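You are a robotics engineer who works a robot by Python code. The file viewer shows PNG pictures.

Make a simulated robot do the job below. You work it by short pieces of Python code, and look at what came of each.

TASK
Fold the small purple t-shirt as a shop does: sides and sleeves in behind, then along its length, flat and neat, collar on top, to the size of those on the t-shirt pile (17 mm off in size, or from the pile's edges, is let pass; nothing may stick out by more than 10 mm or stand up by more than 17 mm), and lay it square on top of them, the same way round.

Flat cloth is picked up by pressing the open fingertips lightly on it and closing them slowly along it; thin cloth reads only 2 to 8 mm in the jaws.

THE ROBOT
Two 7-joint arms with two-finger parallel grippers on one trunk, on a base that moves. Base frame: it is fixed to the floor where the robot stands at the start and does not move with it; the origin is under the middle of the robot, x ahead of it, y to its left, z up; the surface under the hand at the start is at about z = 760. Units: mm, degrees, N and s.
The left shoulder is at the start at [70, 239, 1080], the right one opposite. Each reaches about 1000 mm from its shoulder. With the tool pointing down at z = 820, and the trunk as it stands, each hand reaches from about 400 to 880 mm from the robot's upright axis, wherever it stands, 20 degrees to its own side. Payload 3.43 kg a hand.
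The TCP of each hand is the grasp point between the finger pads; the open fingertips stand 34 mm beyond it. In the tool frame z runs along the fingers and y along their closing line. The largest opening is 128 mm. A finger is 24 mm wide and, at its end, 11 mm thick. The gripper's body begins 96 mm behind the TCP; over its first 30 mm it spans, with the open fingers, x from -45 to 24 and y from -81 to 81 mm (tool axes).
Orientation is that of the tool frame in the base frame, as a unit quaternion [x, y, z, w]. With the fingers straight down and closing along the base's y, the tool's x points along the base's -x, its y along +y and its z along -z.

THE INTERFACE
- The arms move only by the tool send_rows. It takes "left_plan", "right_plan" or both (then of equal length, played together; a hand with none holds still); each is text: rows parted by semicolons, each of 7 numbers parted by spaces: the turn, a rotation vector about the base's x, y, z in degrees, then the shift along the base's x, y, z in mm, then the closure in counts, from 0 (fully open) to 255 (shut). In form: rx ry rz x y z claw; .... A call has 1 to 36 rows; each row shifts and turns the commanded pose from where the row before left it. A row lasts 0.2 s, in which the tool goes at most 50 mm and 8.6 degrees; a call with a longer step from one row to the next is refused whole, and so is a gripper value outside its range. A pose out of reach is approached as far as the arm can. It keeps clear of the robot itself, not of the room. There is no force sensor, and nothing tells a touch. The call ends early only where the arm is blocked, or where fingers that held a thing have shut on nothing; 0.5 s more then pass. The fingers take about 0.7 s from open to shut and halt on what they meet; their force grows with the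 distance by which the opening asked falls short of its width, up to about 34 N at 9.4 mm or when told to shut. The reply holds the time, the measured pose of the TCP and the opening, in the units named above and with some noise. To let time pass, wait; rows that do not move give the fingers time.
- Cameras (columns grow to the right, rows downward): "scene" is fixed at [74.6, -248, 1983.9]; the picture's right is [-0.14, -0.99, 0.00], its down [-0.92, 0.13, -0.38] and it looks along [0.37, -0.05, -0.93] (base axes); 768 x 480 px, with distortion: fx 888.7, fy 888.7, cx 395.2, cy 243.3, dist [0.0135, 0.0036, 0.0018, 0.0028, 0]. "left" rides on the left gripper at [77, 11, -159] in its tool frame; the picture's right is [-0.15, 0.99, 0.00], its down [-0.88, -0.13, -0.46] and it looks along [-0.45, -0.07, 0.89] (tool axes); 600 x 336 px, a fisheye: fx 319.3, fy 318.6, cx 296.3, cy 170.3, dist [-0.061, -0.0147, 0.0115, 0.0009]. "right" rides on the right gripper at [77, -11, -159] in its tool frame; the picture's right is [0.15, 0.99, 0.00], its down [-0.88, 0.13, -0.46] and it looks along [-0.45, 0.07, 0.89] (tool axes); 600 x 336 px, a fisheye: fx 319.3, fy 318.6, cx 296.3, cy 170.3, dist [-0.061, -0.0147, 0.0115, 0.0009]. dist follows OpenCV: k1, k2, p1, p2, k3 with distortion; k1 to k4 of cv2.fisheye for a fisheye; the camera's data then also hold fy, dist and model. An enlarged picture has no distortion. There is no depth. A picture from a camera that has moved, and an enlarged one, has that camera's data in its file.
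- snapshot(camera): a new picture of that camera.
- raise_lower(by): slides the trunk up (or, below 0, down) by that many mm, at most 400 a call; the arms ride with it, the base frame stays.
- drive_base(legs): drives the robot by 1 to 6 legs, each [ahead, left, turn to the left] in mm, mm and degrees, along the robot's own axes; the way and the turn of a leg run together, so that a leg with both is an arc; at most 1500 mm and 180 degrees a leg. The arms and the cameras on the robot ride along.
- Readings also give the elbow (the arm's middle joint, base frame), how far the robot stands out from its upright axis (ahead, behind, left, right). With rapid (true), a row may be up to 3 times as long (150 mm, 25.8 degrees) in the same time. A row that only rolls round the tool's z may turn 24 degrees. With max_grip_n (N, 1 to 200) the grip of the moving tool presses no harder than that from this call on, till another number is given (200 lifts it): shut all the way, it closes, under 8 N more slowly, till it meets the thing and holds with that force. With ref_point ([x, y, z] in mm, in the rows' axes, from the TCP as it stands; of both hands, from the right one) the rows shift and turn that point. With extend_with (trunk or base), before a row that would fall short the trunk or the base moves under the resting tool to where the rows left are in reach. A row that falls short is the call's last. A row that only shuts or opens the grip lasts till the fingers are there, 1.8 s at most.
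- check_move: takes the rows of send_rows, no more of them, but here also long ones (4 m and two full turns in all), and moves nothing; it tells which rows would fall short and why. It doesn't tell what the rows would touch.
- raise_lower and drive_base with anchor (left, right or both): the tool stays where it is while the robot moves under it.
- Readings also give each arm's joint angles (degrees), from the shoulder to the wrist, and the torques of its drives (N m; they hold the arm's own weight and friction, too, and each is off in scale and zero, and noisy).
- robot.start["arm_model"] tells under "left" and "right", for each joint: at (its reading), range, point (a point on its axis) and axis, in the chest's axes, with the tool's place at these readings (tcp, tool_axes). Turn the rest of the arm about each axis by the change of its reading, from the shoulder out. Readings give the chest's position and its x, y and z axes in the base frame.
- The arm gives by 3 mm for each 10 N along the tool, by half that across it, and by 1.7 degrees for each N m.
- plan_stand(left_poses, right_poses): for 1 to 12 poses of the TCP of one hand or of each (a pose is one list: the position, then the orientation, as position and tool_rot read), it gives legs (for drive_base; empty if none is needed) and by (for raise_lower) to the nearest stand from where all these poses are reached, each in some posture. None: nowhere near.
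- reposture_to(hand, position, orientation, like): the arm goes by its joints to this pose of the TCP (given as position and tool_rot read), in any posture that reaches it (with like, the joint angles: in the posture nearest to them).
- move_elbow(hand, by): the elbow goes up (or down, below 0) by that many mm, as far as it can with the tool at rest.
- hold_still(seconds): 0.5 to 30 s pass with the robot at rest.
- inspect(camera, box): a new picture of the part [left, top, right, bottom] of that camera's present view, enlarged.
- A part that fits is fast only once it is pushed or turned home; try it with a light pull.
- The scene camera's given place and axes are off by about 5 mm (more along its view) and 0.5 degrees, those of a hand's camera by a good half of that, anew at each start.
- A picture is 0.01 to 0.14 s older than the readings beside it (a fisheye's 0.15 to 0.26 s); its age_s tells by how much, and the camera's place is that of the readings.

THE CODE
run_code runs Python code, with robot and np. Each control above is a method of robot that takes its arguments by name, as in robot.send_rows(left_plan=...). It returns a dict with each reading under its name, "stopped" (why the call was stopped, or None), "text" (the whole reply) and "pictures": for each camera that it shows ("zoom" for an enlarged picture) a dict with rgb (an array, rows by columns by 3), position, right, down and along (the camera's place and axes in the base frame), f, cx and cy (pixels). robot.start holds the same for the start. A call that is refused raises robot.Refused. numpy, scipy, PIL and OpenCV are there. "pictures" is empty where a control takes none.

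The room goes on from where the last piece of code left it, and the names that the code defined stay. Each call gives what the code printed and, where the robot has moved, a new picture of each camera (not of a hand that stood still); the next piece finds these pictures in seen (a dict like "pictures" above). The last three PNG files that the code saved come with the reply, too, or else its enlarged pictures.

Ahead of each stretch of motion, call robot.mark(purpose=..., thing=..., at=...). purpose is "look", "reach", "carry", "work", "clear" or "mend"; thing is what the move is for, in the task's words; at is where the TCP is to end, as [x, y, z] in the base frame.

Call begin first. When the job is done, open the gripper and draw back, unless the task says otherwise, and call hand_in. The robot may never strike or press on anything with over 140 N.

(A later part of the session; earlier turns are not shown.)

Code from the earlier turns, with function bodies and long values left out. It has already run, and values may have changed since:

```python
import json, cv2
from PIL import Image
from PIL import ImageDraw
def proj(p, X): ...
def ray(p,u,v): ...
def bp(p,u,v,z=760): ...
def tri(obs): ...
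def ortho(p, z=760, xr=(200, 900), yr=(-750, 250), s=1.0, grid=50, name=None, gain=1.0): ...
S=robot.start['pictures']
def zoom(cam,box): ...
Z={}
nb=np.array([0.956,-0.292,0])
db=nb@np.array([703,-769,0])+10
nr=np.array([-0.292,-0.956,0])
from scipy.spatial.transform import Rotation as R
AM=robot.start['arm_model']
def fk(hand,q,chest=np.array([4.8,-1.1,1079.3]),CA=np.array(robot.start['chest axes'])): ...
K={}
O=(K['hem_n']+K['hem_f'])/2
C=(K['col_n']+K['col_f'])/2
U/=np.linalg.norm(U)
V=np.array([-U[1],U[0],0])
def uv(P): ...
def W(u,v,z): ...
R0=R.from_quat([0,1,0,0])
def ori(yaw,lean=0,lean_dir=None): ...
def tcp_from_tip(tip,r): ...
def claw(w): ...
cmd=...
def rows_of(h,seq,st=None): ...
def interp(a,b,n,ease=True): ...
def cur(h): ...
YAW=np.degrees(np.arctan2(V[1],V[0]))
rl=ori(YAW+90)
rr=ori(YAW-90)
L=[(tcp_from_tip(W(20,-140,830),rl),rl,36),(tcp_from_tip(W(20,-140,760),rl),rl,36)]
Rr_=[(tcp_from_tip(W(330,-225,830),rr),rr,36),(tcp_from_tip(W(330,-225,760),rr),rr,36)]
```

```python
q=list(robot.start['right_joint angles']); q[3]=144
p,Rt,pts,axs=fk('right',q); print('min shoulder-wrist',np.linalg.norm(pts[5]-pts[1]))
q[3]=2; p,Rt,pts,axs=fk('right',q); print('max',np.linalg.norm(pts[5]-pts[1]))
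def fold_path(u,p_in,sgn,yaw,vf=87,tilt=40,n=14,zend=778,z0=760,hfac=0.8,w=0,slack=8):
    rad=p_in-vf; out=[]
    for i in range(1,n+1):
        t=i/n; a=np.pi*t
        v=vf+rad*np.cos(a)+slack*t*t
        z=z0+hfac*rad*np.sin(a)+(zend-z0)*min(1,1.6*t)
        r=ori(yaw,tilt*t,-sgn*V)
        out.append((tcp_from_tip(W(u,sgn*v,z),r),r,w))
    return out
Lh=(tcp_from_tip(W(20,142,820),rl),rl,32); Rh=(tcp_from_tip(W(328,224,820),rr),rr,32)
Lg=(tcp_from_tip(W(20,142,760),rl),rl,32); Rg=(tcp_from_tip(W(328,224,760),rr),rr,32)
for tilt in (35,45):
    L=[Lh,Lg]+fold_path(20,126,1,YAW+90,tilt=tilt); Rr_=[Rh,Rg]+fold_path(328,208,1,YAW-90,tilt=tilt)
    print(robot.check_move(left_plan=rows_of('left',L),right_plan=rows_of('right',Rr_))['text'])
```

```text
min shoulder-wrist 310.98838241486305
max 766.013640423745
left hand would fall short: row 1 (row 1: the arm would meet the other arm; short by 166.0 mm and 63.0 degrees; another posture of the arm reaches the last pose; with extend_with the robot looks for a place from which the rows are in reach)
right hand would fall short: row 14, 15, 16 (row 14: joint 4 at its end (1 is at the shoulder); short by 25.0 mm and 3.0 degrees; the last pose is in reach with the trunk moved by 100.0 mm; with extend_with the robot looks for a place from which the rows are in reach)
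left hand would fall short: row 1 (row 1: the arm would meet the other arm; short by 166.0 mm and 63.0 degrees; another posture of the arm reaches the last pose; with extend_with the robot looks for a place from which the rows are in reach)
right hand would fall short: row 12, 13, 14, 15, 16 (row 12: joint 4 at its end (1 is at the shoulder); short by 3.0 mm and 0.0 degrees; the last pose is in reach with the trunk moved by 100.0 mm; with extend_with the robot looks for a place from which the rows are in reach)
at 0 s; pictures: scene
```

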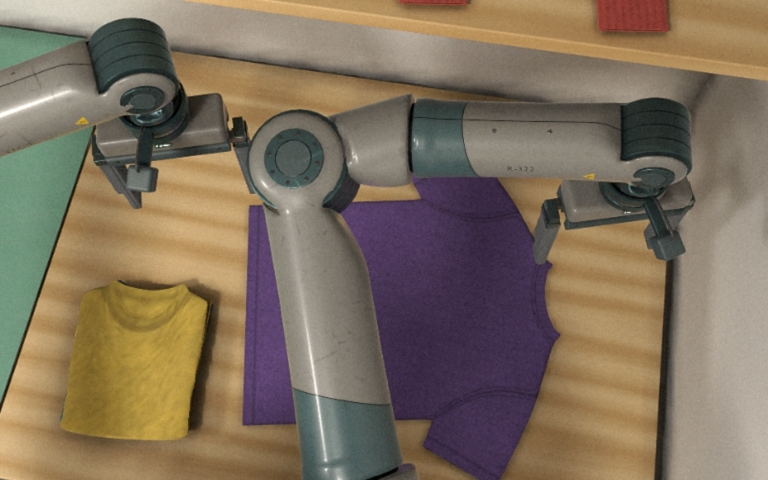

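```python
from scipy.optimize import least_squares
CH0=np.array([4.8,-1.1,1079.3])
def elbow_target(hand,p,r,sw,chest,CA=None):
    Sh=fk(hand,robot.start[hand+'_joint angles'],chest,np.eye(3) if CA is None else CA)[2][1]
    Wr=p-236*r.apply([0,0,1]); d=Wr-Sh; D=np.linalg.norm(d); d/=D
    al=(430**2-338**2+D*D)/(2*D); off=np.sqrt(max(430**2-al**2,1))
    up=np.array([0,0,1.])-d*d[2]; up/=np.linalg.norm(up); out=np.cross(up,d)*(1 if hand=='left' else -1)
    return Sh+al*d+off*(np.cos(np.radians(sw))*up+np.sin(np.radians(sw))*out),D
def ik(hand,p,r,sw,dz=0,q0=None):
    chest=CH0+[0,0,dz]; E,D=elbow_target(hand,p,r,sw,chest)
    q0=np.array(q0 if q0 is not None else robot.start[hand+'_joint angles'],float)
    def f(q):
        P,Rt,pts,_=fk(hand,q,chest,np.eye(3))
        return np.r_[P-p,300*R.from_matrix(Rt@r.as_matrix().T).as_rotvec(),0.05*(pts[3]-E)]
    s=least_squares(f,q0); P,Rt,pts,_=fk(hand,s.x,chest,np.eye(3))
    return s.x,pts,D,np.linalg.norm(P-p)
def show(hand,name,p,r,sw,dz,q0=None):
    q,pts,D,e=ik(hand,p,r,sw,dz,q0); rg=np.array(AM[hand]['range'])
    bad=[i+1 for i in range(7) if not rg[i,0]<=q[i]<=rg[i,1]]
    print(hand,name,'sw',sw,'q',np.round(q),'elbow',np.round(pts[3]),'wrist',np.round(pts[5]),'D',round(D),'err',round(e),'BAD' if bad else '',bad or ''); return q
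def pose(u,v,z,yaw,lean=0,d=None):
    r=ori(yaw,lean,d); return tcp_from_tip(W(u,v,z),r),r
for dz in (0,200):
  for sw in (-40,0,30):
    print('dz',dz)
    q=show('right','far sleeve',*pose(328,224,760,YAW-90),sw,dz)
    q=show('right','far end',*pose(328,-26,778,YAW-90,35,-V),sw,dz,q)
    if dz:
        q=show('right','near sleeve',*pose(328,-224,760,YAW-90),sw,dz,q)
        q=show('right','near end',*pose(328,26,778,YAW-90,35,V),sw,dz,q)
for sw in (0,45,80):
    q=show('left','far hem',*pose(20,142,760,YAW+90),sw,200)
    q=show('left','far end',*pose(20,56,778,YAW+90,40,-V),sw,200,q)
    q=show('left','near hem',*pose(20,-142,760,YAW+90),sw,200,q)
    q=show('left','near end',*pose(20,-56,778,YAW+90,40,V),sw,200,q)
```

```text
dz 0
right far sleeve sw -40 q [ 110.   -4.  138.   76. -128.  -55.   46.] elbow [ 480. -233. 1207.] wrist [ 684. -437. 1030.] D 647 err 0  
right far end sw -40 q [116.   0. 137. 150. -41. -76. -65.] elbow [ 464. -262. 1250.] wrist [ 281. -396.  999.] D 275 err 0 BAD [4]
dz 0
right far sleeve sw 0 q [ 119.   16.  171.   76. -180.  -43.   78.] elbow [ 443. -360. 1255.] wrist [ 684. -437. 1030.] D 647 err 0 BAD [3, 5]
right far end sw 0 q [ 135.   28.  155.  150. -201.   54.   77.] elbow [ 353. -450. 1325.] wrist [ 281. -396.  999.] D 275 err 0 BAD [3, 4, 5]
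dz 0
right far sleeve sw 30 q [ 118.   32.  197.   76. -221.  -50.  104.] elbow [ 410. -457. 1228.] wrist [ 684. -437. 1030.] D 647 err 0 BAD [3, 5]
right far end sw 30 q [ 146.   51.  165.  150. -175.   49.   39.] elbow [ 241. -578. 1282.] wrist [ 281. -396.  999.] D 275 err 0 BAD [3, 4, 5]
dz 200
right far sleeve sw -40 q [  90.    1.  143.   62. -122.  -45.   47.] elbow [ 498. -266. 1255.] wrist [ 684. -437. 1030.] D 691 err 0  
right far end sw -40 q [  89.    6.  154.  131. -201.   81.  110.] elbow [ 494. -296. 1242.] wrist [ 281. -396.  999.] D 385 err 0 BAD [3, 5]
right near sleeve sw -40 q [  89.   11.  155.  139. -212.   54.  105.] elbow [ 489. -331. 1249.] wrist [ 238. -392. 1030.] D 338 err 0 BAD [3, 5]
right near end sw -40 q [  89.   -0.  144.   70. -144.  -66.   56.] elbow [ 498. -255. 1249.] wrist [ 641. -433.  999.] D 665 err 0  
dz 200
right far sleeve sw 0 q [  96.   18.  178.   62. -180.  -34.   78.] elbow [ 479. -371. 1291.] wrist [ 684. -437. 1030.] D 691 err 0 BAD [3, 5]
right far end sw 0 q [  97.   36.  176.  131. -199.   67.   71.] elbow [ 414. -496. 1294.] wrist [ 281. -396.  999.] D 385 err 0 BAD [3, 5]
right near sleeve sw 0 q [  99.   42.  174.  139. -180.   42.   53.] elbow [ 388. -528. 1301.] wrist [ 238. -392. 1030.] D 338 err 0 BAD [3, 5]
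right near end sw 0 q [  96.   19.  178.   70. -189.  -60.   84.] elbow [ 477. -377. 1290.] wrist [ 641. -433.  999.] D 665 err 0 BAD [3, 5]
dz 200
right far sleeve sw 30 q [  93.   31.  206.   62. -226.  -41.  104.] elbow [ 446. -447. 1270.] wrist [ 684. -437. 1030.] D 691 err 0 BAD [3, 5]
right far end sw 30 q [  94.   60.  197.  131. -190.   60.   39.] elbow [ 293. -606. 1264.] wrist [ 281. -396.  999.] D 385 err 0 BAD [3, 5]
right near sleeve sw 30 q [  97.   66.  193.  139. -154.   49.   13.] elbow [ 252. -629. 1271.] wrist [ 238. -392. 1030.] D 338 err 0 BAD [3]
right near end sw 30 q [ 92.  33. 206.  70. -40.  68. -77.] elbow [ 436. -464. 1267.] wrist [ 641. -433.  999.] D 665 err 0 BAD [3]
left far hem sw 0 q [  93.  -33. -178.   53.    0.   40.  -63.] elbow [ 431.    7. 1268.] wrist [ 633. -122. 1030.] D 714 err 0 BAD [2, 3]
left far end sw 0 q [ 104.  -47. -169.  101.   41.  -41.  -89.] elbow [ 357.  -77. 1322.] wrist [375. -96. 985.] D 541 err 0 BAD [2, 3]
left near hem sw 0 q [ 114.  -47. -162.  109.   -0.   -3.  -46.] elbow [ 341.  -82. 1368.] wrist [ 350.  -94. 1030.] D 502 err 0 BAD [2, 3]
left near end sw 0 q [  89.  -34. -181.   54.   18.   72.  -74.] elbow [ 426.    2. 1242.] wrist [ 609. -120.  985.] D 712 err 0 BAD [2, 3]
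left far hem sw 45 q [  86.  -16. -140.   53.  -59.   51.  -36.] elbow [ 473.   98. 1230.] wrist [ 633. -122. 1030.] D 714 err 0  
left far end sw 45 q [  90.  -19. -144.  101. -141.   66.   55.] elbow [ 469.   82. 1256.] wrist [375. -96. 985.] D 541 err 0  
left near hem sw 45 q [  96.  -19. -140.  109. -105.   39.   37.] elbow [ 468.   80. 1295.] wrist [ 351.  -94. 1030.] D 502 err 0  
left near end sw 45 q [  83.  -17. -142.   54.  -28.   74.  -50.] elbow [ 468.   96. 1204.] wrist [ 609. -120.  985.] D 712 err 0  
left far hem sw 80 q [  75.   -9. -110.   53.  -92.   67.  -31.] elbow [ 472.  145. 1160.] wrist [ 633. -122. 1030.] D 714 err 0  
left far end sw 80 q [  72.   -3. -121.  101. -153.   83.   29.] elbow [ 472.  190. 1136.] wrist [375. -96. 985.] D 541 err 0  
left near hem sw 80 q [  76.   -3. -119.  109. -114.   69.   24.] elbow [ 480.  189. 1163.] wrist [ 351.  -94. 1030.] D 502 err 0  
left near end sw 80 q [  71.   -8. -112.   54.  -60.   86.  -37.] elbow [ 463.  146. 1134.] wrist [ 609. -120.  985.] D 712 err 0
at 0 s; pictures: none, as the robot has not moved
```

```python
def rep(r,keys=('time_s','left_position','left_gripper_width','left_joint angles','left_elbow','right_position','right_gripper_width','right_joint angles','right_elbow','chest position')):
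    print('stopped:',r['stopped']); 
    for k in keys: print(' ',k,r.get(k))
robot.mark(purpose='reach',thing='small purple t-shirt',at=[float(x) for x in Rh[0]])
r=robot.raise_lower(by=240,anchor='both'); print(r['text']); last=r
def sync(r,hands=('left','right')):
    for h in hands:
        cmd[h]['p']=np.array(r[h+'_position']); cmd[h]['r']=R.from_quat(r[h+'_tool_rot'])
sync(r)
L=interp(cur('left'),Lh,12)+[Lg]+fold_path(20,126,1,YAW+90,tilt=40); Rr_=interp(cur('right'),Rh,12)+[Rg]+fold_path(328,208,1,YAW-90,tilt=40)
c=robot.check_move(left_plan=rows_of('left',L),right_plan=rows_of('right',Rr_)); print(c.keys(),c['text'])
```

```text
time_s: 4.0
left_position: [560.4, -73.0, 1056.7]
left_tool_rot: [0.0, 1.0, 0.002, -0.002]
left_gripper_width: 127.9
left_joint angles: [95.3, 6.5, -100.3, 93.1, -85.3, 80.1, -94.3]
left_joint torques: [29.94, 1.54, 10.15, -1.13, 0.2, -0.02, -0.04]
left_elbow: [498.0, 256.1, 1351.0]
right_position: [442.8, -547.4, 1000.5]
right_tool_rot: [0.0, 1.0, 0.0, -0.002]
right_gripper_width: 127.9
right_joint angles: [85.4, -7.5, 97.8, 112.5, -82.5, -84.0, -105.7]
right_joint torques: [24.46, 0.81, -9.86, 2.06, 0.56, 0.18, -0.07]
right_elbow: [497.0, -216.0, 1279.0]
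trunk travel left (down, up): [-800.0, 140.0]
robot x, y, heading: [-0.7, -0.9, 0.2]
stands out: [610.0, 300.0, 320.0, 630.0]
chest position: [6.0, -1.4, 1317.4]
chest axes: [[1.0, 0.0, -0.0046], [0.0, 1.0, 0.001], [0.0046, -0.001, 1.0]]
dict_keys(['stopped', 'text', 'every row is in reach', 'pictures']) every row is in reach
at 4 s; pictures: scene
```

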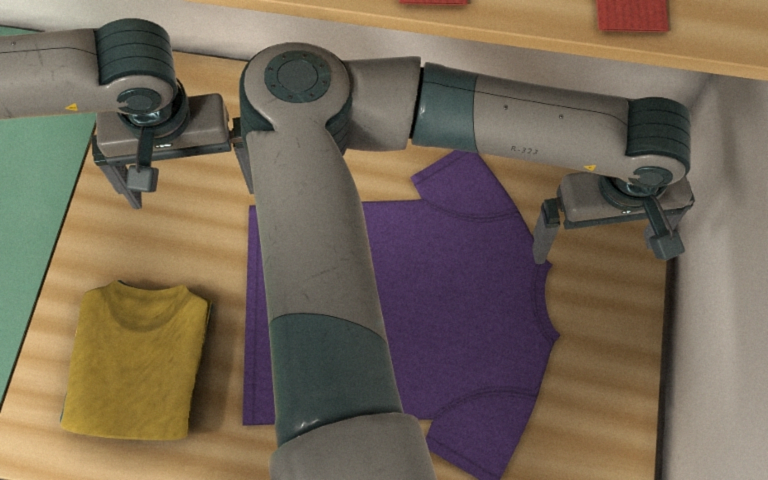

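```python
Z['d']=zoom('scene',[390,130,518,210])
im=Z['d']['rgb'].astype(int)
def purple(im):
    im=cv2.GaussianBlur(im.astype(np.float32),(0,0),1.0)
    return (im[...,2]>im[...,1]*1.15)&(im[...,0]>im[...,1]*0.95)
m=purple(im); ys,xs=np.nonzero(m); i=np.argmin(ys-0.2*xs); print('sleeve tip px',xs[i],ys[i],uv(bp(Z['d'],xs[i],ys[i],764)))
def go(L=None,Rr=None,**kw):
    global last
    a={}
    if L is not None and Rr is not None:
        n=max(len(L),len(Rr)); L=L+[L[-1]]*(n-len(L)); Rr=Rr+[Rr[-1]]*(n-len(Rr))
    if L is not None: a['left_plan']=rows_of('left',L)
    if Rr is not None: a['right_plan']=rows_of('right',Rr)
    r=robot.send_rows(**a,**kw); last=r
    for h,s in (('left',L),('right',Rr)):
        if s is not None:
            cmd[h].update(p=np.array(s[-1][0]),r=s[-1][1],w=s[-1][2])
            e=np.array(r[h+'_position'])-cmd[h]['p']; er=np.degrees((R.from_quat(r[h+'_tool_rot'])*cmd[h]['r'].inv()).as_rotvec())
            print(h,'pos',r[h+'_position'],'err',np.round(e,1),'rot err',np.round(er,1),'w',r[h+'_gripper_width'],'elbow',r[h+'_elbow'],'\n   q',r[h+'_joint angles'],'tq',r[h+'_joint torques'])
    print('t',r['time_s'],'stopped',r['stopped'],'chest',r['chest position'])
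    if r['stopped']: print(r['text'])
    return r
def bez(a,c,b,n):
    out=[]; rv=(b[1]*a[1].inv()).as_rotvec()
    for i in range(1,n+1):
        t=i/n; t=0.6*t+0.4*(0.5-0.5*np.cos(np.pi*t))
        out.append(((1-t)**2*a[0]+2*t*(1-t)*np.array(c)+t*t*b[0], R.from_rotvec(rv*t)*a[1], a[2]+(b[2]-a[2])*t))
    return out
Lh=(*pose(20,142,805,YAW+90),32); Rh=(*pose(328,224,805,YAW-90),32)
robot.mark(purpose='reach',thing='small purple t-shirt: far hem corner and far sleeve',at=[float(x) for x in Rh[0]])
r=go(interp(cur('left'),Lh,15), bez(cur('right'),[500,-500,850],Rh,15))
```

```text
sleeve tip px 526 124 [351.6 245. ]
left pos [632.3, -121.6, 841.2] err [-0.7  0.8  2.2] rot err [ 0.1 -0.3  0.1] w 31.9 elbow [475.0, 156.0, 1203.0] 
   q [75.3, -7.1, -107.6, 57.3, -94.9, 68.9, -28.1] tq [30.14, -1.01, 8.41, 0.72, 0.19, 0.05, -0.09]
right pos [682.5, -436.9, 840.6] err [-1.   0.2  1.6] rot err [ 0.   0.2 -0.1] w 31.9 elbow [484.0, -193.0, 1214.0] 
   q [76.9, -10.4, 107.1, 65.1, -85.8, -66.9, 38.4] tq [31.12, 0.26, -8.56, 1.38, 0.58, -0.01, -0.12]
t 8.4 stopped None chest [6.7, -1.4, 1319.6]
at 8 s; pictures: scene, right, left, 025_zoom.png
```

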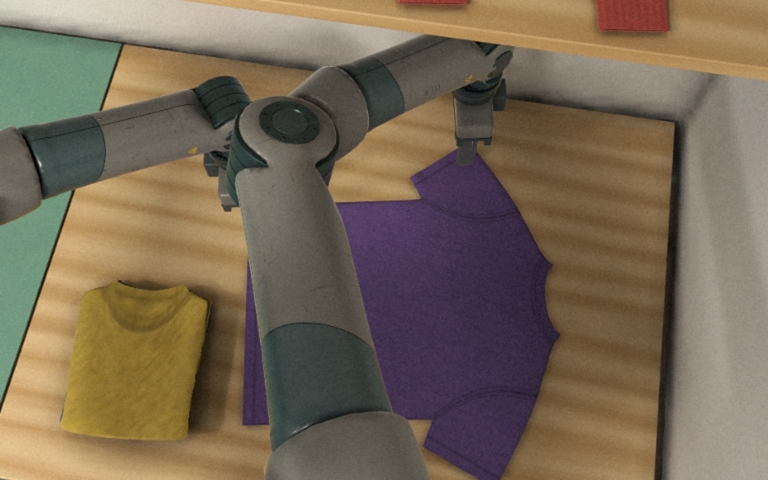

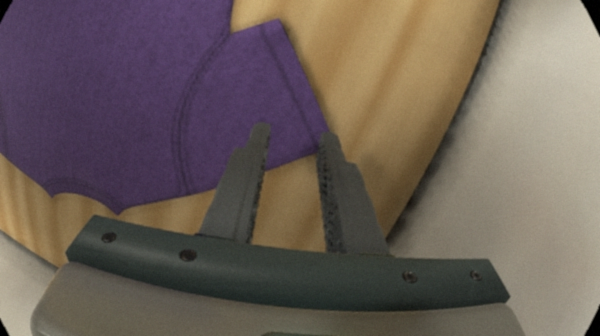

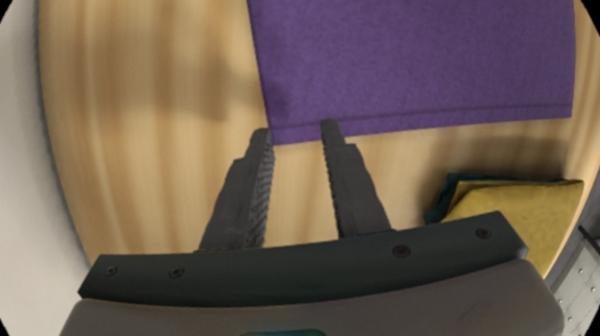

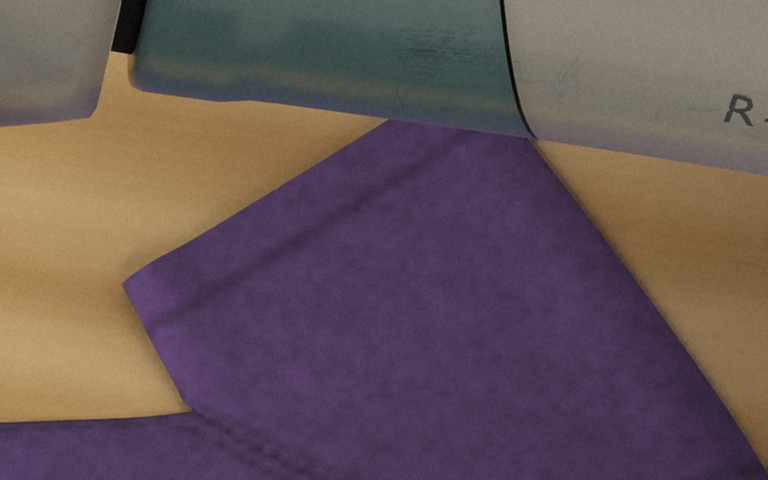

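```python
def sortho(p,z=762,ur=(-60,500),vr=(-280,280),s=1.6,grid=20,name=None,gain=1.0,marks=(),lab=None):
    H=int((vr[1]-vr[0])*s); Wd=int((ur[1]-ur[0])*s)
    vs=vr[1]-np.arange(H)/s; us=ur[0]+np.arange(Wd)/s
    Vv,Uu=np.meshgrid(vs,us,indexing='ij')
    P=O+Uu.reshape(-1,1)*U+Vv.reshape(-1,1)*V+np.array([0,0,z])
    q=proj(p,P).reshape(H,Wd,2).astype(np.float32)
    im=cv2.remap(np.ascontiguousarray(p['rgb']),q[...,0],q[...,1],cv2.INTER_CUBIC)
    im=np.clip(im.astype(float)*gain,0,255).astype(np.uint8)
    I=Image.fromarray(im).convert('RGBA'); Ov=Image.new('RGBA',I.size,(0,0,0,0)); d=ImageDraw.Draw(Ov)
    if grid:
        lab=lab or (grid if grid*s>=30 else 2*grid)
        for v in range(int(np.ceil(vr[0]/grid)*grid),int(vr[1])+1,grid):
            y=(vr[1]-v)*s; d.line([(0,y),(Wd,y)],fill=(255,255,255,45))
            if v%lab==0: d.text((2,y),str(v),fill=(0,255,255,255))
        for u in range(int(np.ceil(ur[0]/grid)*grid),int(ur[1])+1,grid):
            x=(u-ur[0])*s; d.line([(x,0),(x,H)],fill=(255,255,255,45))
            if u%lab==0: d.text((x+2,2),str(u),fill=(0,255,255,255))
    for poly in marks:
        pts=[((a-ur[0])*s,(vr[1]-b)*s) for a,b in poly]; d.line(pts+[pts[0]],fill=(255,0,0,255))
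    I=Image.alpha_composite(I,Ov).convert('RGB')
    if name: I.save(name)
    return I
def foot(h,p=None,r=None,w=None):
    p=cmd[h]['p'] if p is None else p; r=cmd[h]['r'] if r is None else r; w=cmd[h]['w'] if w is None else w
    return [[tuple(uv(p+r.apply([x,sg*y,34]))) for x,y in ((-12,w/2),(12,w/2),(12,w/2+11),(-12,w/2+11))] for sg in (1,-1)]
def side(ims,name):
    H=max(i.size[1] for i in ims); Wd=sum(i.size[0] for i in ims); I=Image.new('RGB',(Wd,H)); x=0
    for i in ims: I.paste(i,(x,0)); x+=i.size[0]
    I.save(name)
Z['lh']=zoom('left',[220,70,370,190]); Z['rh']=zoom('right',[200,0,380,190])
side([Image.fromarray(Z['lh']['rgb']),Image.fromarray(Z['rh']['rgb'])],'a.png')
side([sortho(Z['lh'],ur=(-30,90),vr=(80,200),s=5,grid=10,marks=foot('left')),sortho(Z['rh'],z=763,ur=(240,390),vr=(150,280),s=4.5,grid=10,marks=foot('right'))],'b.png')
```

```text
at 8 s; pictures: a.png, b.png
```

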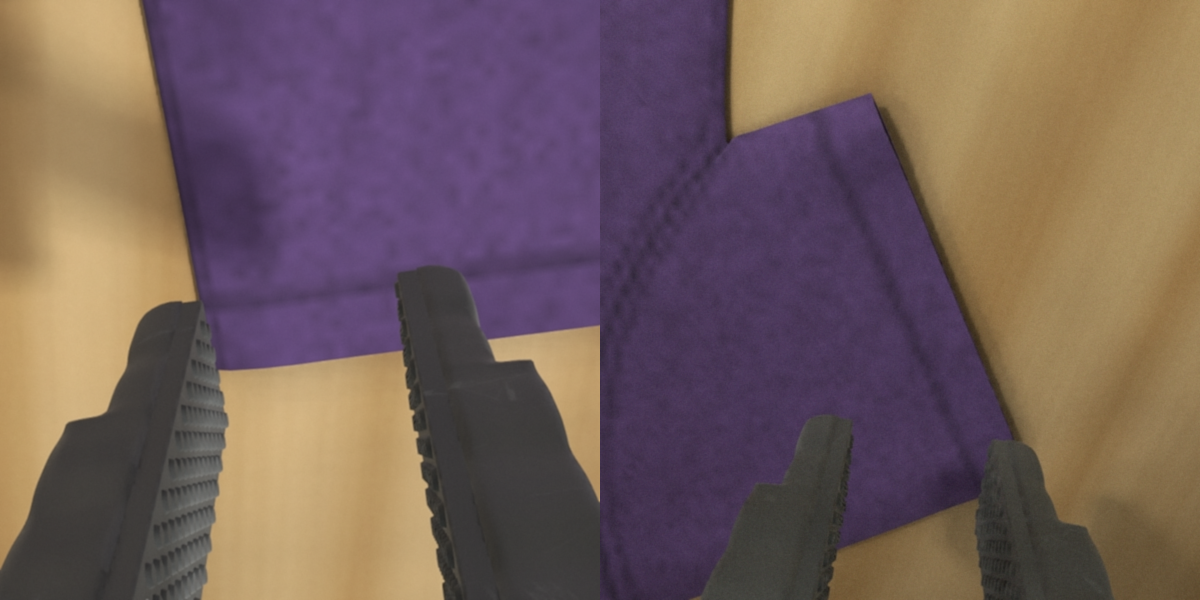

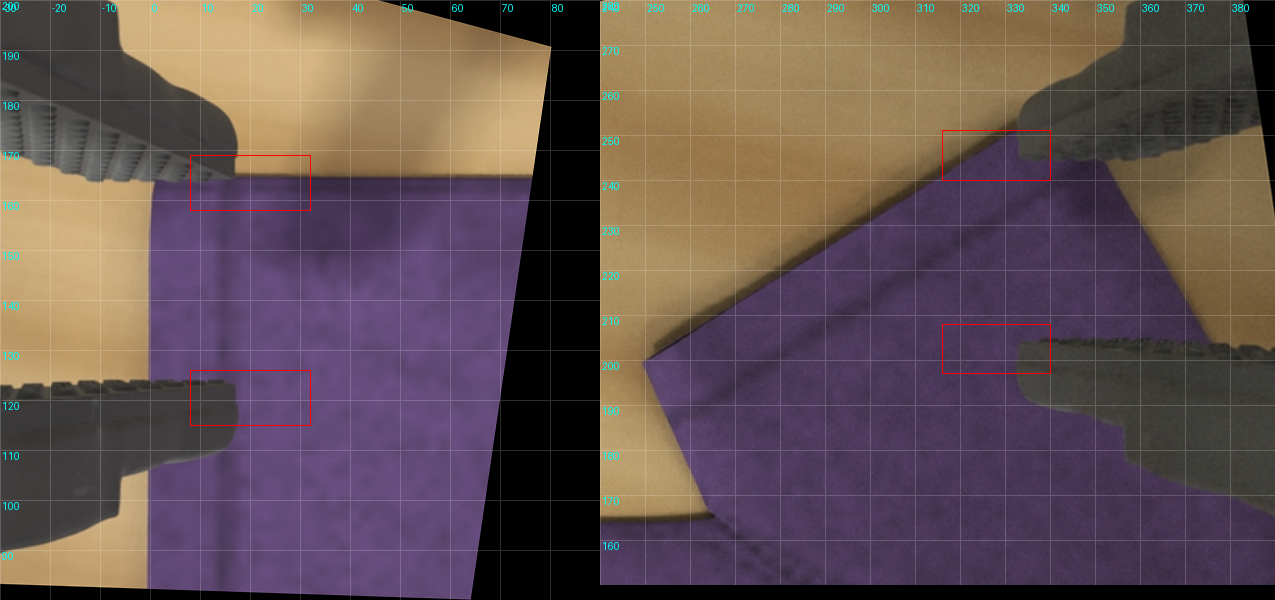

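```python
print(tri([(Z['rh'],135,137),(Z['d'],192,411),(Z['l1'],376,432)]))
print(tri([(Z['rh'],270,95),(Z['d'],122,285)]))
def fz(r,h):
    # least-squares tool force from the joint torques (relative use only)
    q=r[h+'_joint angles']; P,Rt,pts,axs=fk(h,q,np.array(r['chest position']),np.array(r['chest axes']))
    J=np.array([np.cross(axs[i],(P+34*Rt[:,2]-pts[i])/1000) for i in range(7)])
    return np.linalg.lstsq(J,np.array(r[h+'_joint torques']),rcond=None)[0]
def PL(z,w=32): return (*pose(18,141,z,YAW+90),w)
def PR(z,w=32): return (*pose(336,227,z,YAW-90),w)
r=go(interp(cur('left'),PL(763),5),interp(cur('right'),PR(763.5),5))
print(np.round(fz(r,'left'),1),np.round(fz(r,'right'),1))
r=go([PL(760)],[PR(760.5)])
print(np.round(fz(r,'left'),1),np.round(fz(r,'right'),1))
```

```text
(array([ 633.23318773, -366.06210229,  755.93117346]), [2.1, 3.2, 2.9])
(array([ 667.71353939, -354.58370484,  768.83183792]), [2.3, 2.3])
left pos [631.2, -119.1, 799.6] err [-1.   1.2  2.6] rot err [ 0.2 -0.2  0.1] w 31.9 elbow [464.0, 146.0, 1176.0] 
   q [71.4, -8.5, -108.8, 52.0, -96.0, 66.3, -30.9] tq [29.77, -3.09, 7.85, 0.32, 0.03, -0.17, -0.01]
right pos [684.7, -444.9, 799.5] err [-1.   0.4  2. ] rot err [ 0.   0.2 -0.1] w 31.9 elbow [478.0, -216.0, 1188.0] 
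   q [73.5, -7.2, 108.4, 58.2, -85.9, -64.1, 41.3] tq [29.73, 1.41, -8.47, 1.09, 0.61, 0.1, -0.02]
t 9.9 stopped None chest [6.8, -1.7, 1319.6]
[ 0.7  4.6 50.4] [-1.5  3.3 47.9]
left pos [631.5, -118.9, 797.2] err [-0.7  1.4  3.2] rot err [ 0.1 -0.3  0.1] w 31.9 elbow [463.0, 144.1, 1175.0] 
   q [71.2, -8.7, -108.8, 51.4, -96.1, 66.1, -31.1] tq [28.44, -2.44, 6.69, 0.21, 0.06, -0.18, -0.04]
right pos [684.3, -445.2, 796.4] err [-1.4  0.1  1.9] rot err [ 0.   0.2 -0.1] w 31.9 elbow [478.0, -218.0, 1186.0] 
   q [73.2, -7.0, 108.4, 57.7, -85.8, -64.0, 41.4] tq [30.18, 1.7, -7.86, 1.56, 0.47, 0.15, -0.06]
t 11.0 stopped None chest [6.6, -1.5, 1319.6]
[ 0.6  5.1 47.8] [-2.4  3.4 49. ]
at 11 s; pictures: scene, right, left
```

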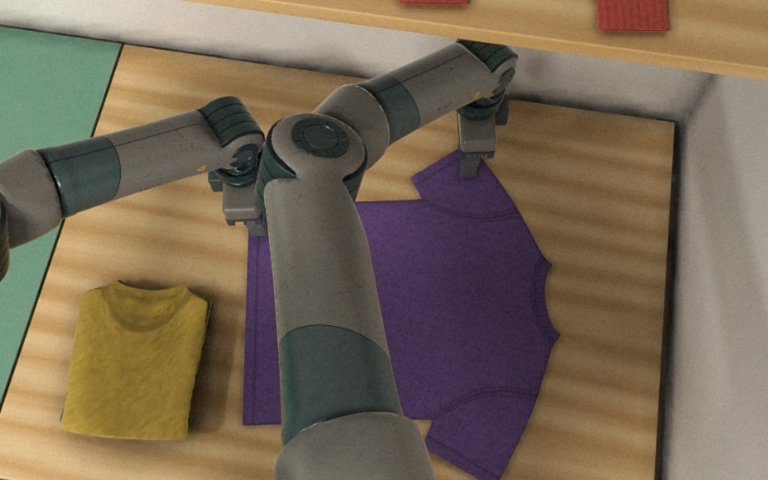

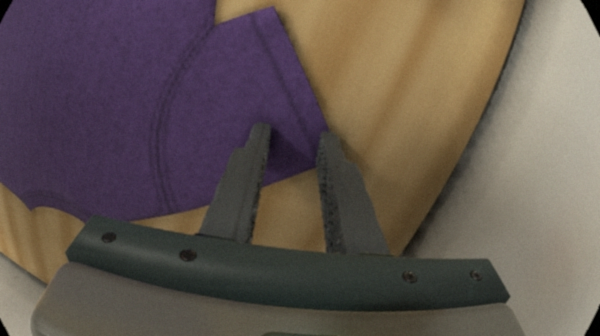

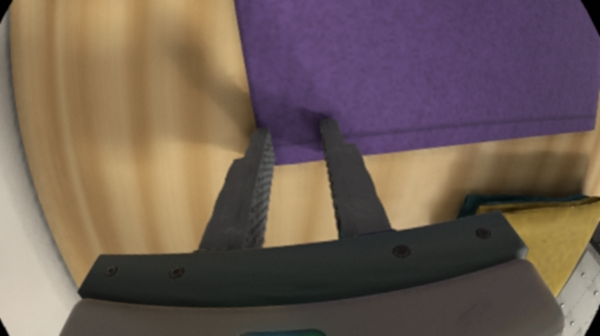

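```python
r=go([PL(758)],[PR(758)])
print(np.round(fz(r,'left'),1),np.round(fz(r,'right'),1))
def tips(name='a.png',box=(230,80,370,190),gain=1.3):
    a=zoom('left',list(box)); b=zoom('right',list(box))
    f=lambda p: Image.fromarray(np.clip(p['rgb'].astype(float)*gain,0,255).astype(np.uint8))
    side([f(a),f(b)],name); return a,b
_=tips()
```

```text
left pos [631.3, -119.0, 796.1] err [-0.9  1.3  4.1] rot err [ 0.2 -0.2  0.1] w 31.9 elbow [462.0, 143.0, 1174.0] 
   q [71.0, -8.9, -108.8, 50.8, -96.0, 66.2, -31.5] tq [27.51, -2.83, 6.72, -0.19, 0.31, -0.22, -0.04]
right pos [684.4, -445.0, 795.6] err [-1.3  0.3  3.6] rot err [ 0.   0.2 -0.1] w 31.9 elbow [477.0, -219.0, 1185.0] 
   q [73.0, -6.9, 108.3, 57.3, -85.8, -63.9, 41.8] tq [28.07, 1.3, -7.1, 0.84, 0.53, 0.12, 0.0]
t 11.6 stopped None chest [5.4, -1.1, 1319.7]
[ 1.1  4.2 45.9] [-1.2  3.4 44.7]
at 12 s; pictures: scene, a.png
```

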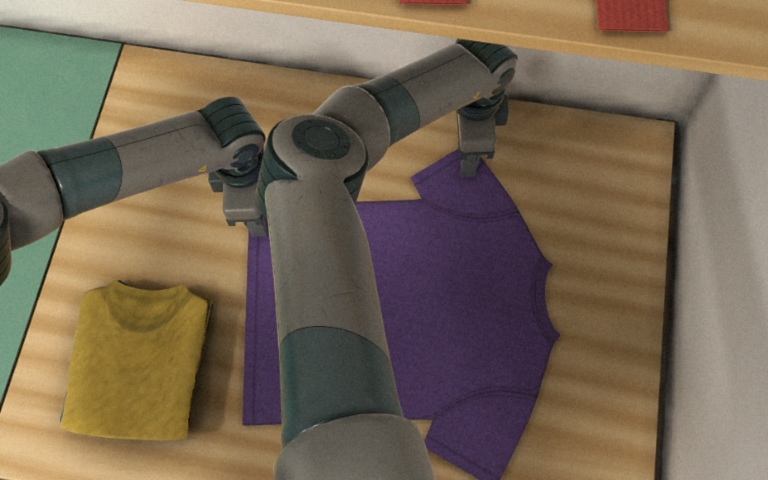

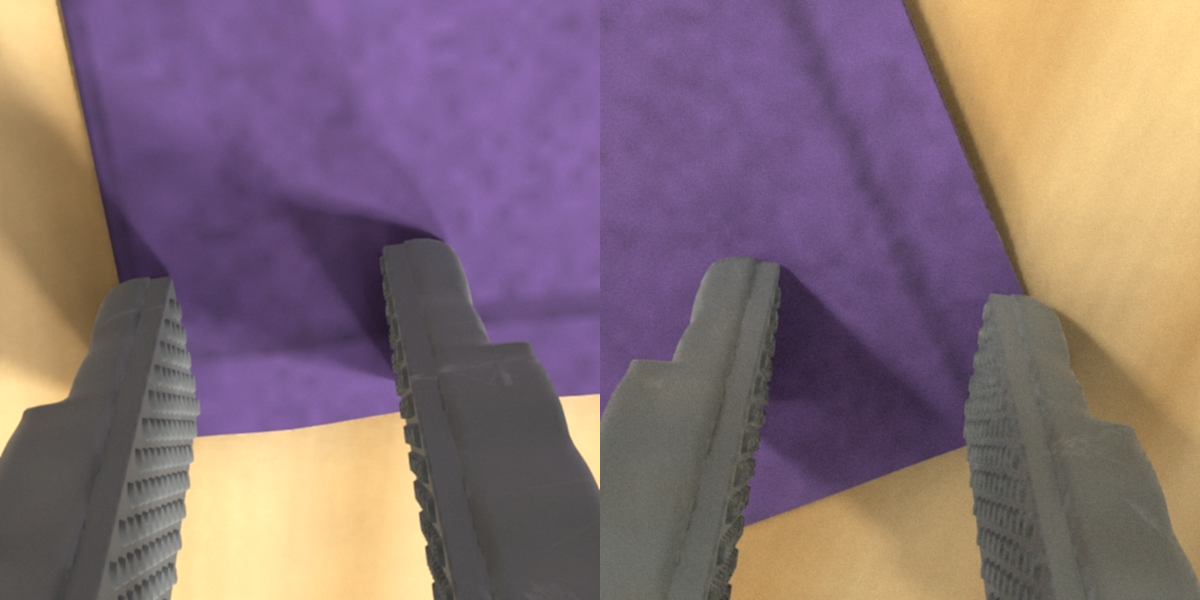

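```python
def close_seq(h,inward,ws=(26,20,14,8,2,0,0),share=1.0,wend=5):
    p,r_,w0=cur(h); out=[]
    for w in ws:
        out.append((p+np.array(inward)*share*(w0-max(w,wend))/2,r_,w))
    return out
robot.mark(purpose='work',thing='small purple t-shirt: fold the far side and sleeve in',at=[float(x) for x in pose(336,-26,778,YAW-90,40,-V)[0]])
r=go(close_seq('left',-V),close_seq('right',-V))
print(np.round(fz(r,'left'),1),np.round(fz(r,'right'),1))
_=tips()
```

```text
left pos [618.2, -118.2, 796.0] err [-0.6  0.7  4. ] rot err [ 0.2 -0.2  0.2] w 3.8 elbow [465.0, 152.0, 1175.0] 
   q [71.3, -7.6, -109.3, 55.2, -97.1, 65.9, -28.1] tq [26.23, -2.31, 5.82, 0.08, 0.51, 0.2, -0.02]
right pos [671.2, -443.5, 795.8] err [-1.1  0.5  3.8] rot err [ 0.1 -0.1 -0.1] w 3.6 elbow [477.0, -207.0, 1187.0] 
   q [73.3, -8.5, 108.8, 61.9, -84.1, -63.6, 38.3] tq [27.23, 0.55, -7.09, 1.47, 0.36, -0.13, -0.06]
t 13.6 stopped None chest [5.9, -1.2, 1319.6]
[ 0.   5.9 45. ] [-2.8  4.8 45.5]
at 14 s; pictures: scene, right, left, a.png
```

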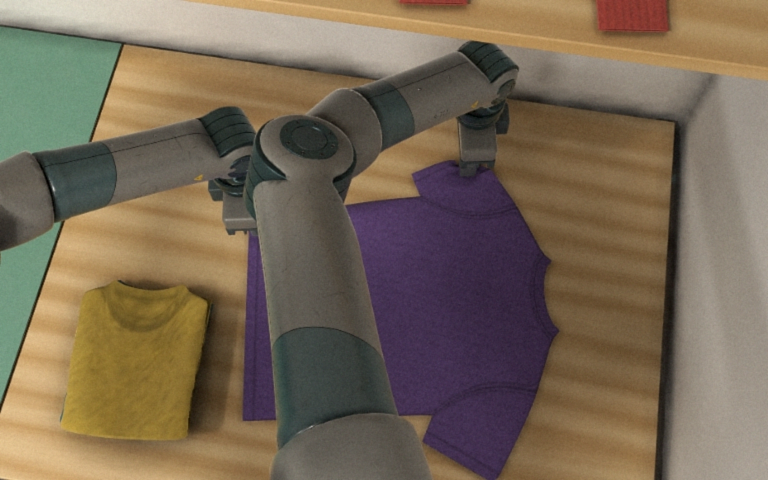

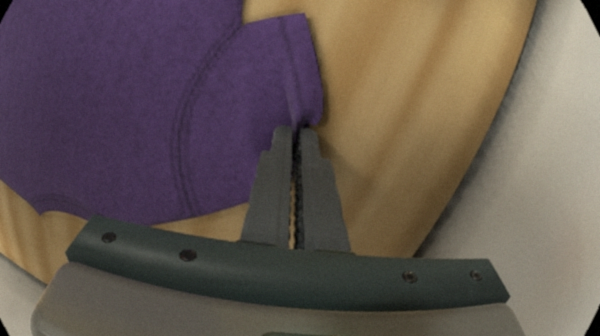

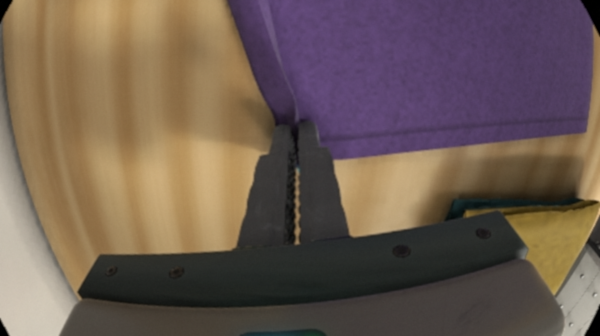

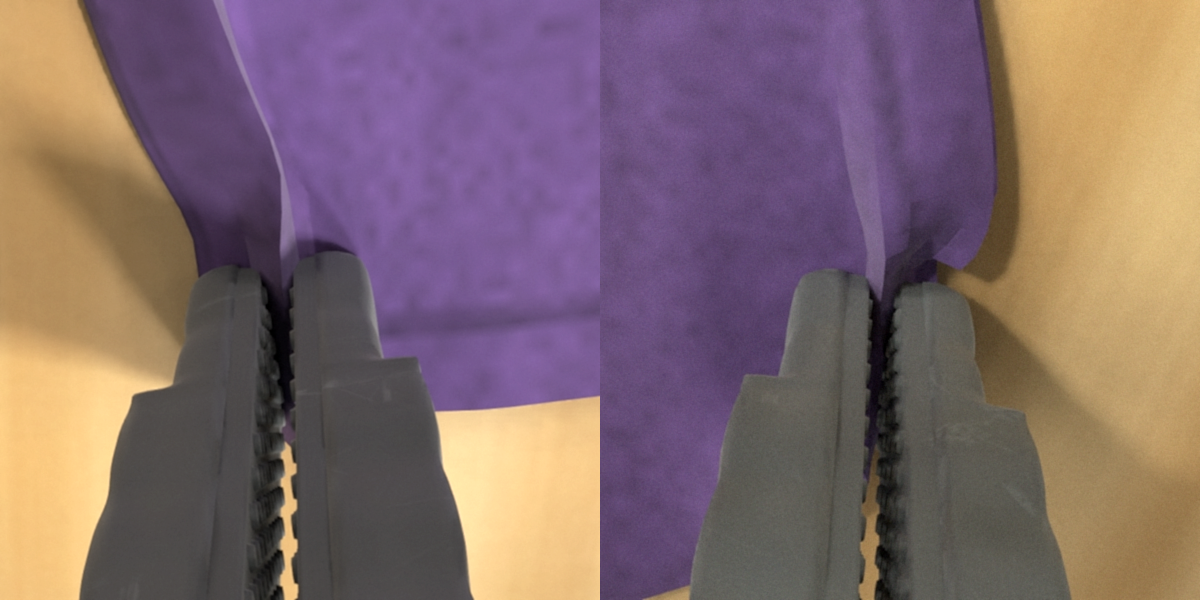

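```python
Z['e']=zoom('scene',[215,140,600,480])
sortho(Z['e'],name='a.png',s=1.8,marks=foot('left',np.array(last['left_position']),w=4)+foot('right',np.array(last['right_position']),w=4))
sortho(seen['left'],name='b.png',ur=(-40,200),vr=(-200,200),s=2,gain=1.3)
```

```text
at 14 s; pictures: a.png, b.png
```

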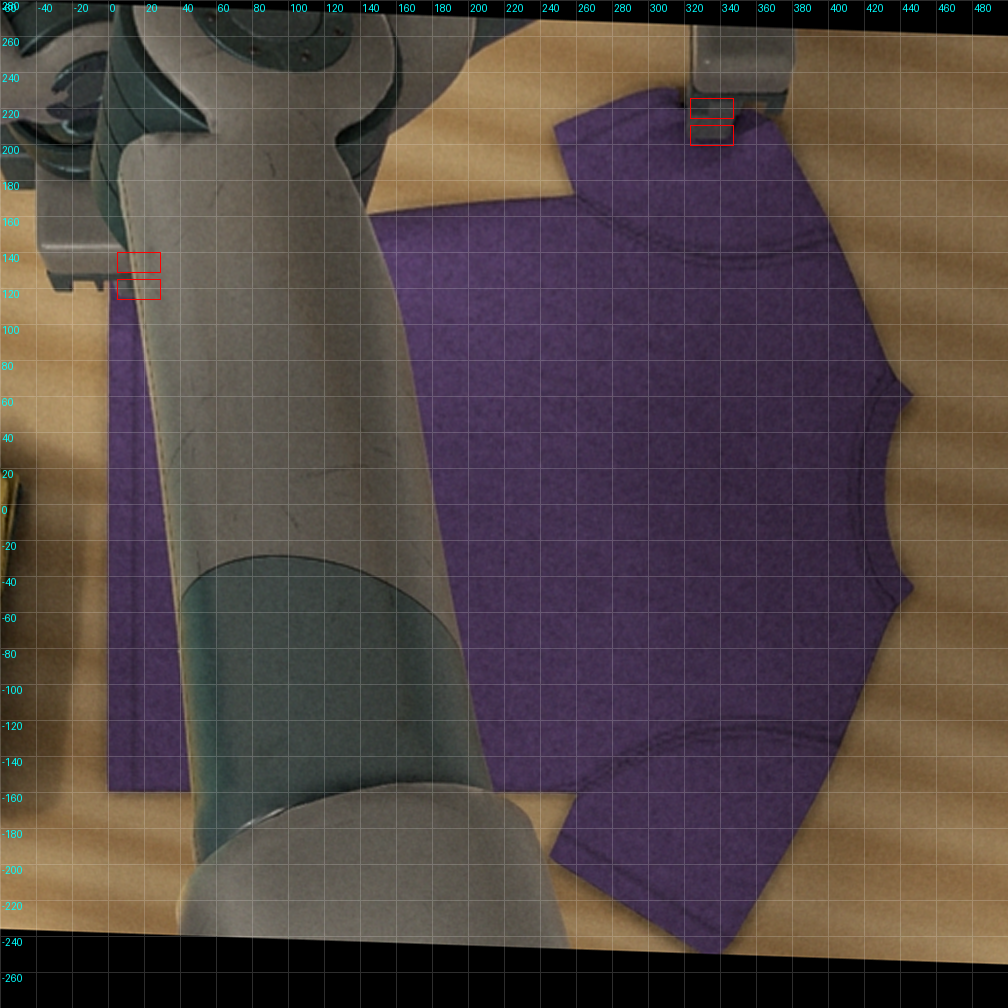

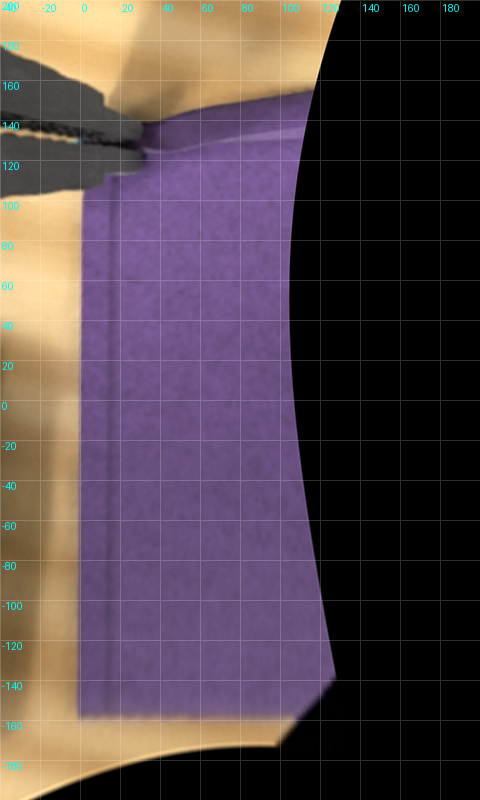

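```python
O=O+7*V
def fold_path(h,sgn,vf=87,tilt=40,n=16,zend=774,hfac=0.7,slack=8,du=0):
    p,r0,_=cur(h); tip=p+34*r0.apply([0,0,1]); u0,v0=uv(tip); z0=tip[2]
    rad=sgn*v0-2-vf; out=[]
    for i in range(1,n+1):
        t=i/n; t=0.7*t+0.3*(0.5-0.5*np.cos(np.pi*t)); a=np.pi*t
        v=vf+rad*np.cos(a)+2*(1-t)+slack*t*t
        z=z0+hfac*rad*np.sin(a)+(zend-z0)*t+3*np.sin(a)**0.5*(t<1)
        r=R.from_rotvec(np.cross([0,0,1],-sgn*V)*np.radians(tilt*t))*r0
        out.append((tcp_from_tip(W(u0+du*t,sgn*v,z),r),r,0))
    return out
L=fold_path('left',1,hfac=0.6); Rr_=fold_path('right',1,hfac=0.75)
print([ (tuple(uv(p+34*r_.apply([0,0,1]))),round((p+34*r_.apply([0,0,1]))[2])) for p,r_,w in L])
print(robot.check_move(left_plan=rows_of('left',L),right_plan=rows_of('right',Rr_))['text'])
r=go(L,Rr_)
_=tips(box=(150,20,450,240))
```

```text
[((np.float64(18.0), np.float64(120.1)), 763), ((np.float64(18.0), np.float64(118.9)), 767), ((np.float64(18.0), np.float64(116.7)), 771), ((np.float64(18.0), np.float64(113.3)), 776), ((np.float64(18.0), np.float64(108.7)), 780), ((np.float64(18.0), np.float64(103.1)), 783), ((np.float64(18.0), np.float64(96.8)), 786), ((np.float64(18.0), np.float64(90.0)), 788), ((np.float64(18.0), np.float64(83.3)), 789), ((np.float64(18.0), np.float64(77.2)), 788), ((np.float64(18.0), np.float64(72.0)), 787), ((np.float64(18.0), np.float64(68.0)), 785), ((np.float64(18.0), np.float64(65.2)), 782), ((np.float64(18.0), np.float64(63.7)), 780), ((np.float64(18.0), np.float64(63.2)), 777), ((np.float64(18.0), np.float64(63.5)), 774)]
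every row is in reach
left pos [538.4, -110.0, 802.3] err [-1.9  1.   2.3] rot err [-0.2  0.   0.3] w 3.6 elbow [467.0, 177.0, 1169.0] 
   q [71.8, -4.9, -126.5, 95.3, -154.0, 77.1, 33.0] tq [24.53, -2.27, 9.01, 2.01, -0.31, 0.33, -0.06]
right pos [420.9, -418.4, 802.5] err [-1.8  0.3  2.5] rot err [-0.1  0.1 -0.1] w 2.9 elbow [440.0, -146.0, 1123.0] 
   q [65.0, -15.8, 132.2, 124.7, -5.9, -93.5, -37.1] tq [20.04, -0.33, -6.25, 6.58, 1.02, -0.31, 0.02]
t 17.4 stopped None chest [5.0, -1.1, 1319.7]
at 18 s; pictures: scene, right, left, a.png
```

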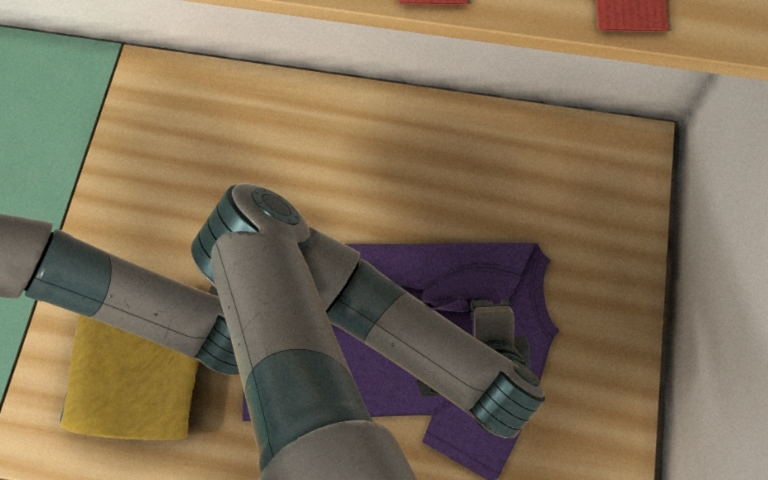

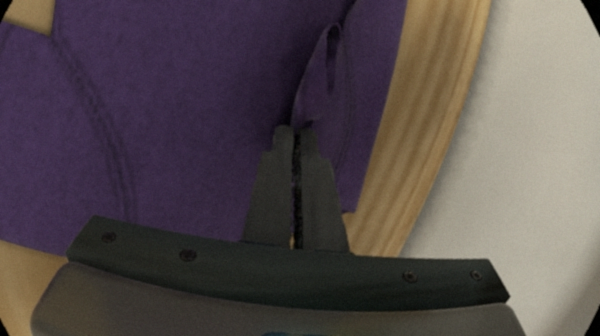

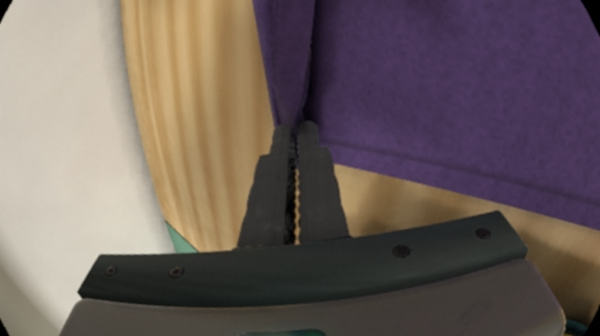

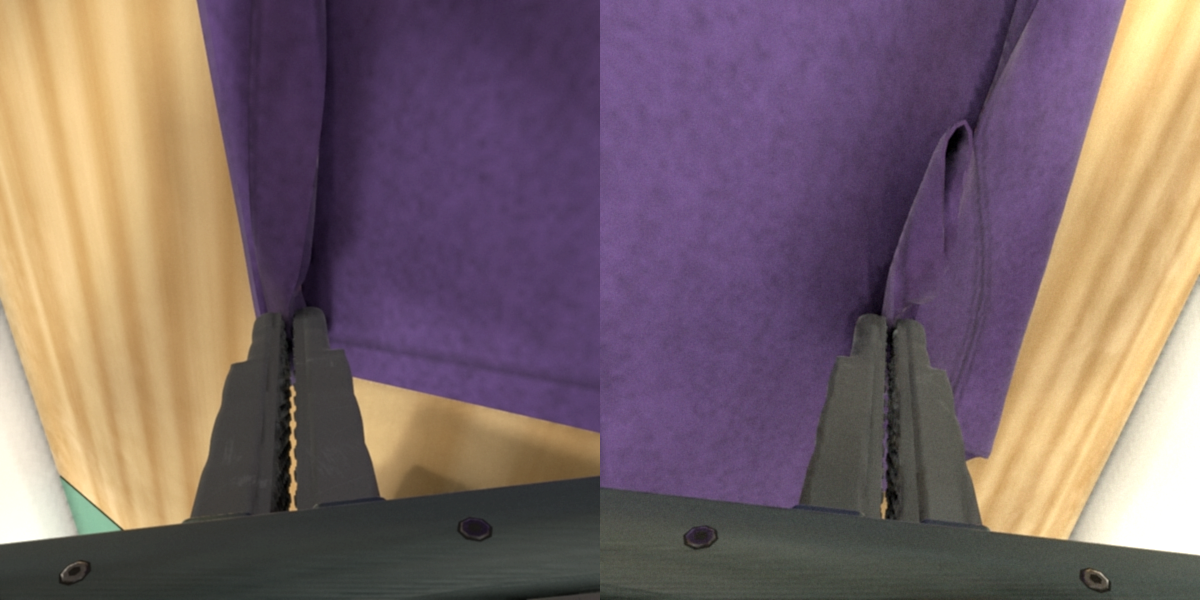

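```python
Z['e']=zoom('scene',[320,200,590,400])
Image.fromarray(np.clip(Z['e']['rgb']*1.5,0,255).astype(np.uint8)).save('c.png')
sortho(Z['e'],z=766,name='a.png',ur=(100,480),vr=(-120,140),s=2.6,gain=1.5)
side([sortho(seen['left'],z=766,ur=(-40,200),vr=(-120,140),s=2.5,gain=1.5),sortho(seen['right'],z=766,ur=(160,460),vr=(-120,140),s=2.5,gain=1.5)],'b.png')
```

```text
at 20 s; pictures: c.png, a.png, b.png
```

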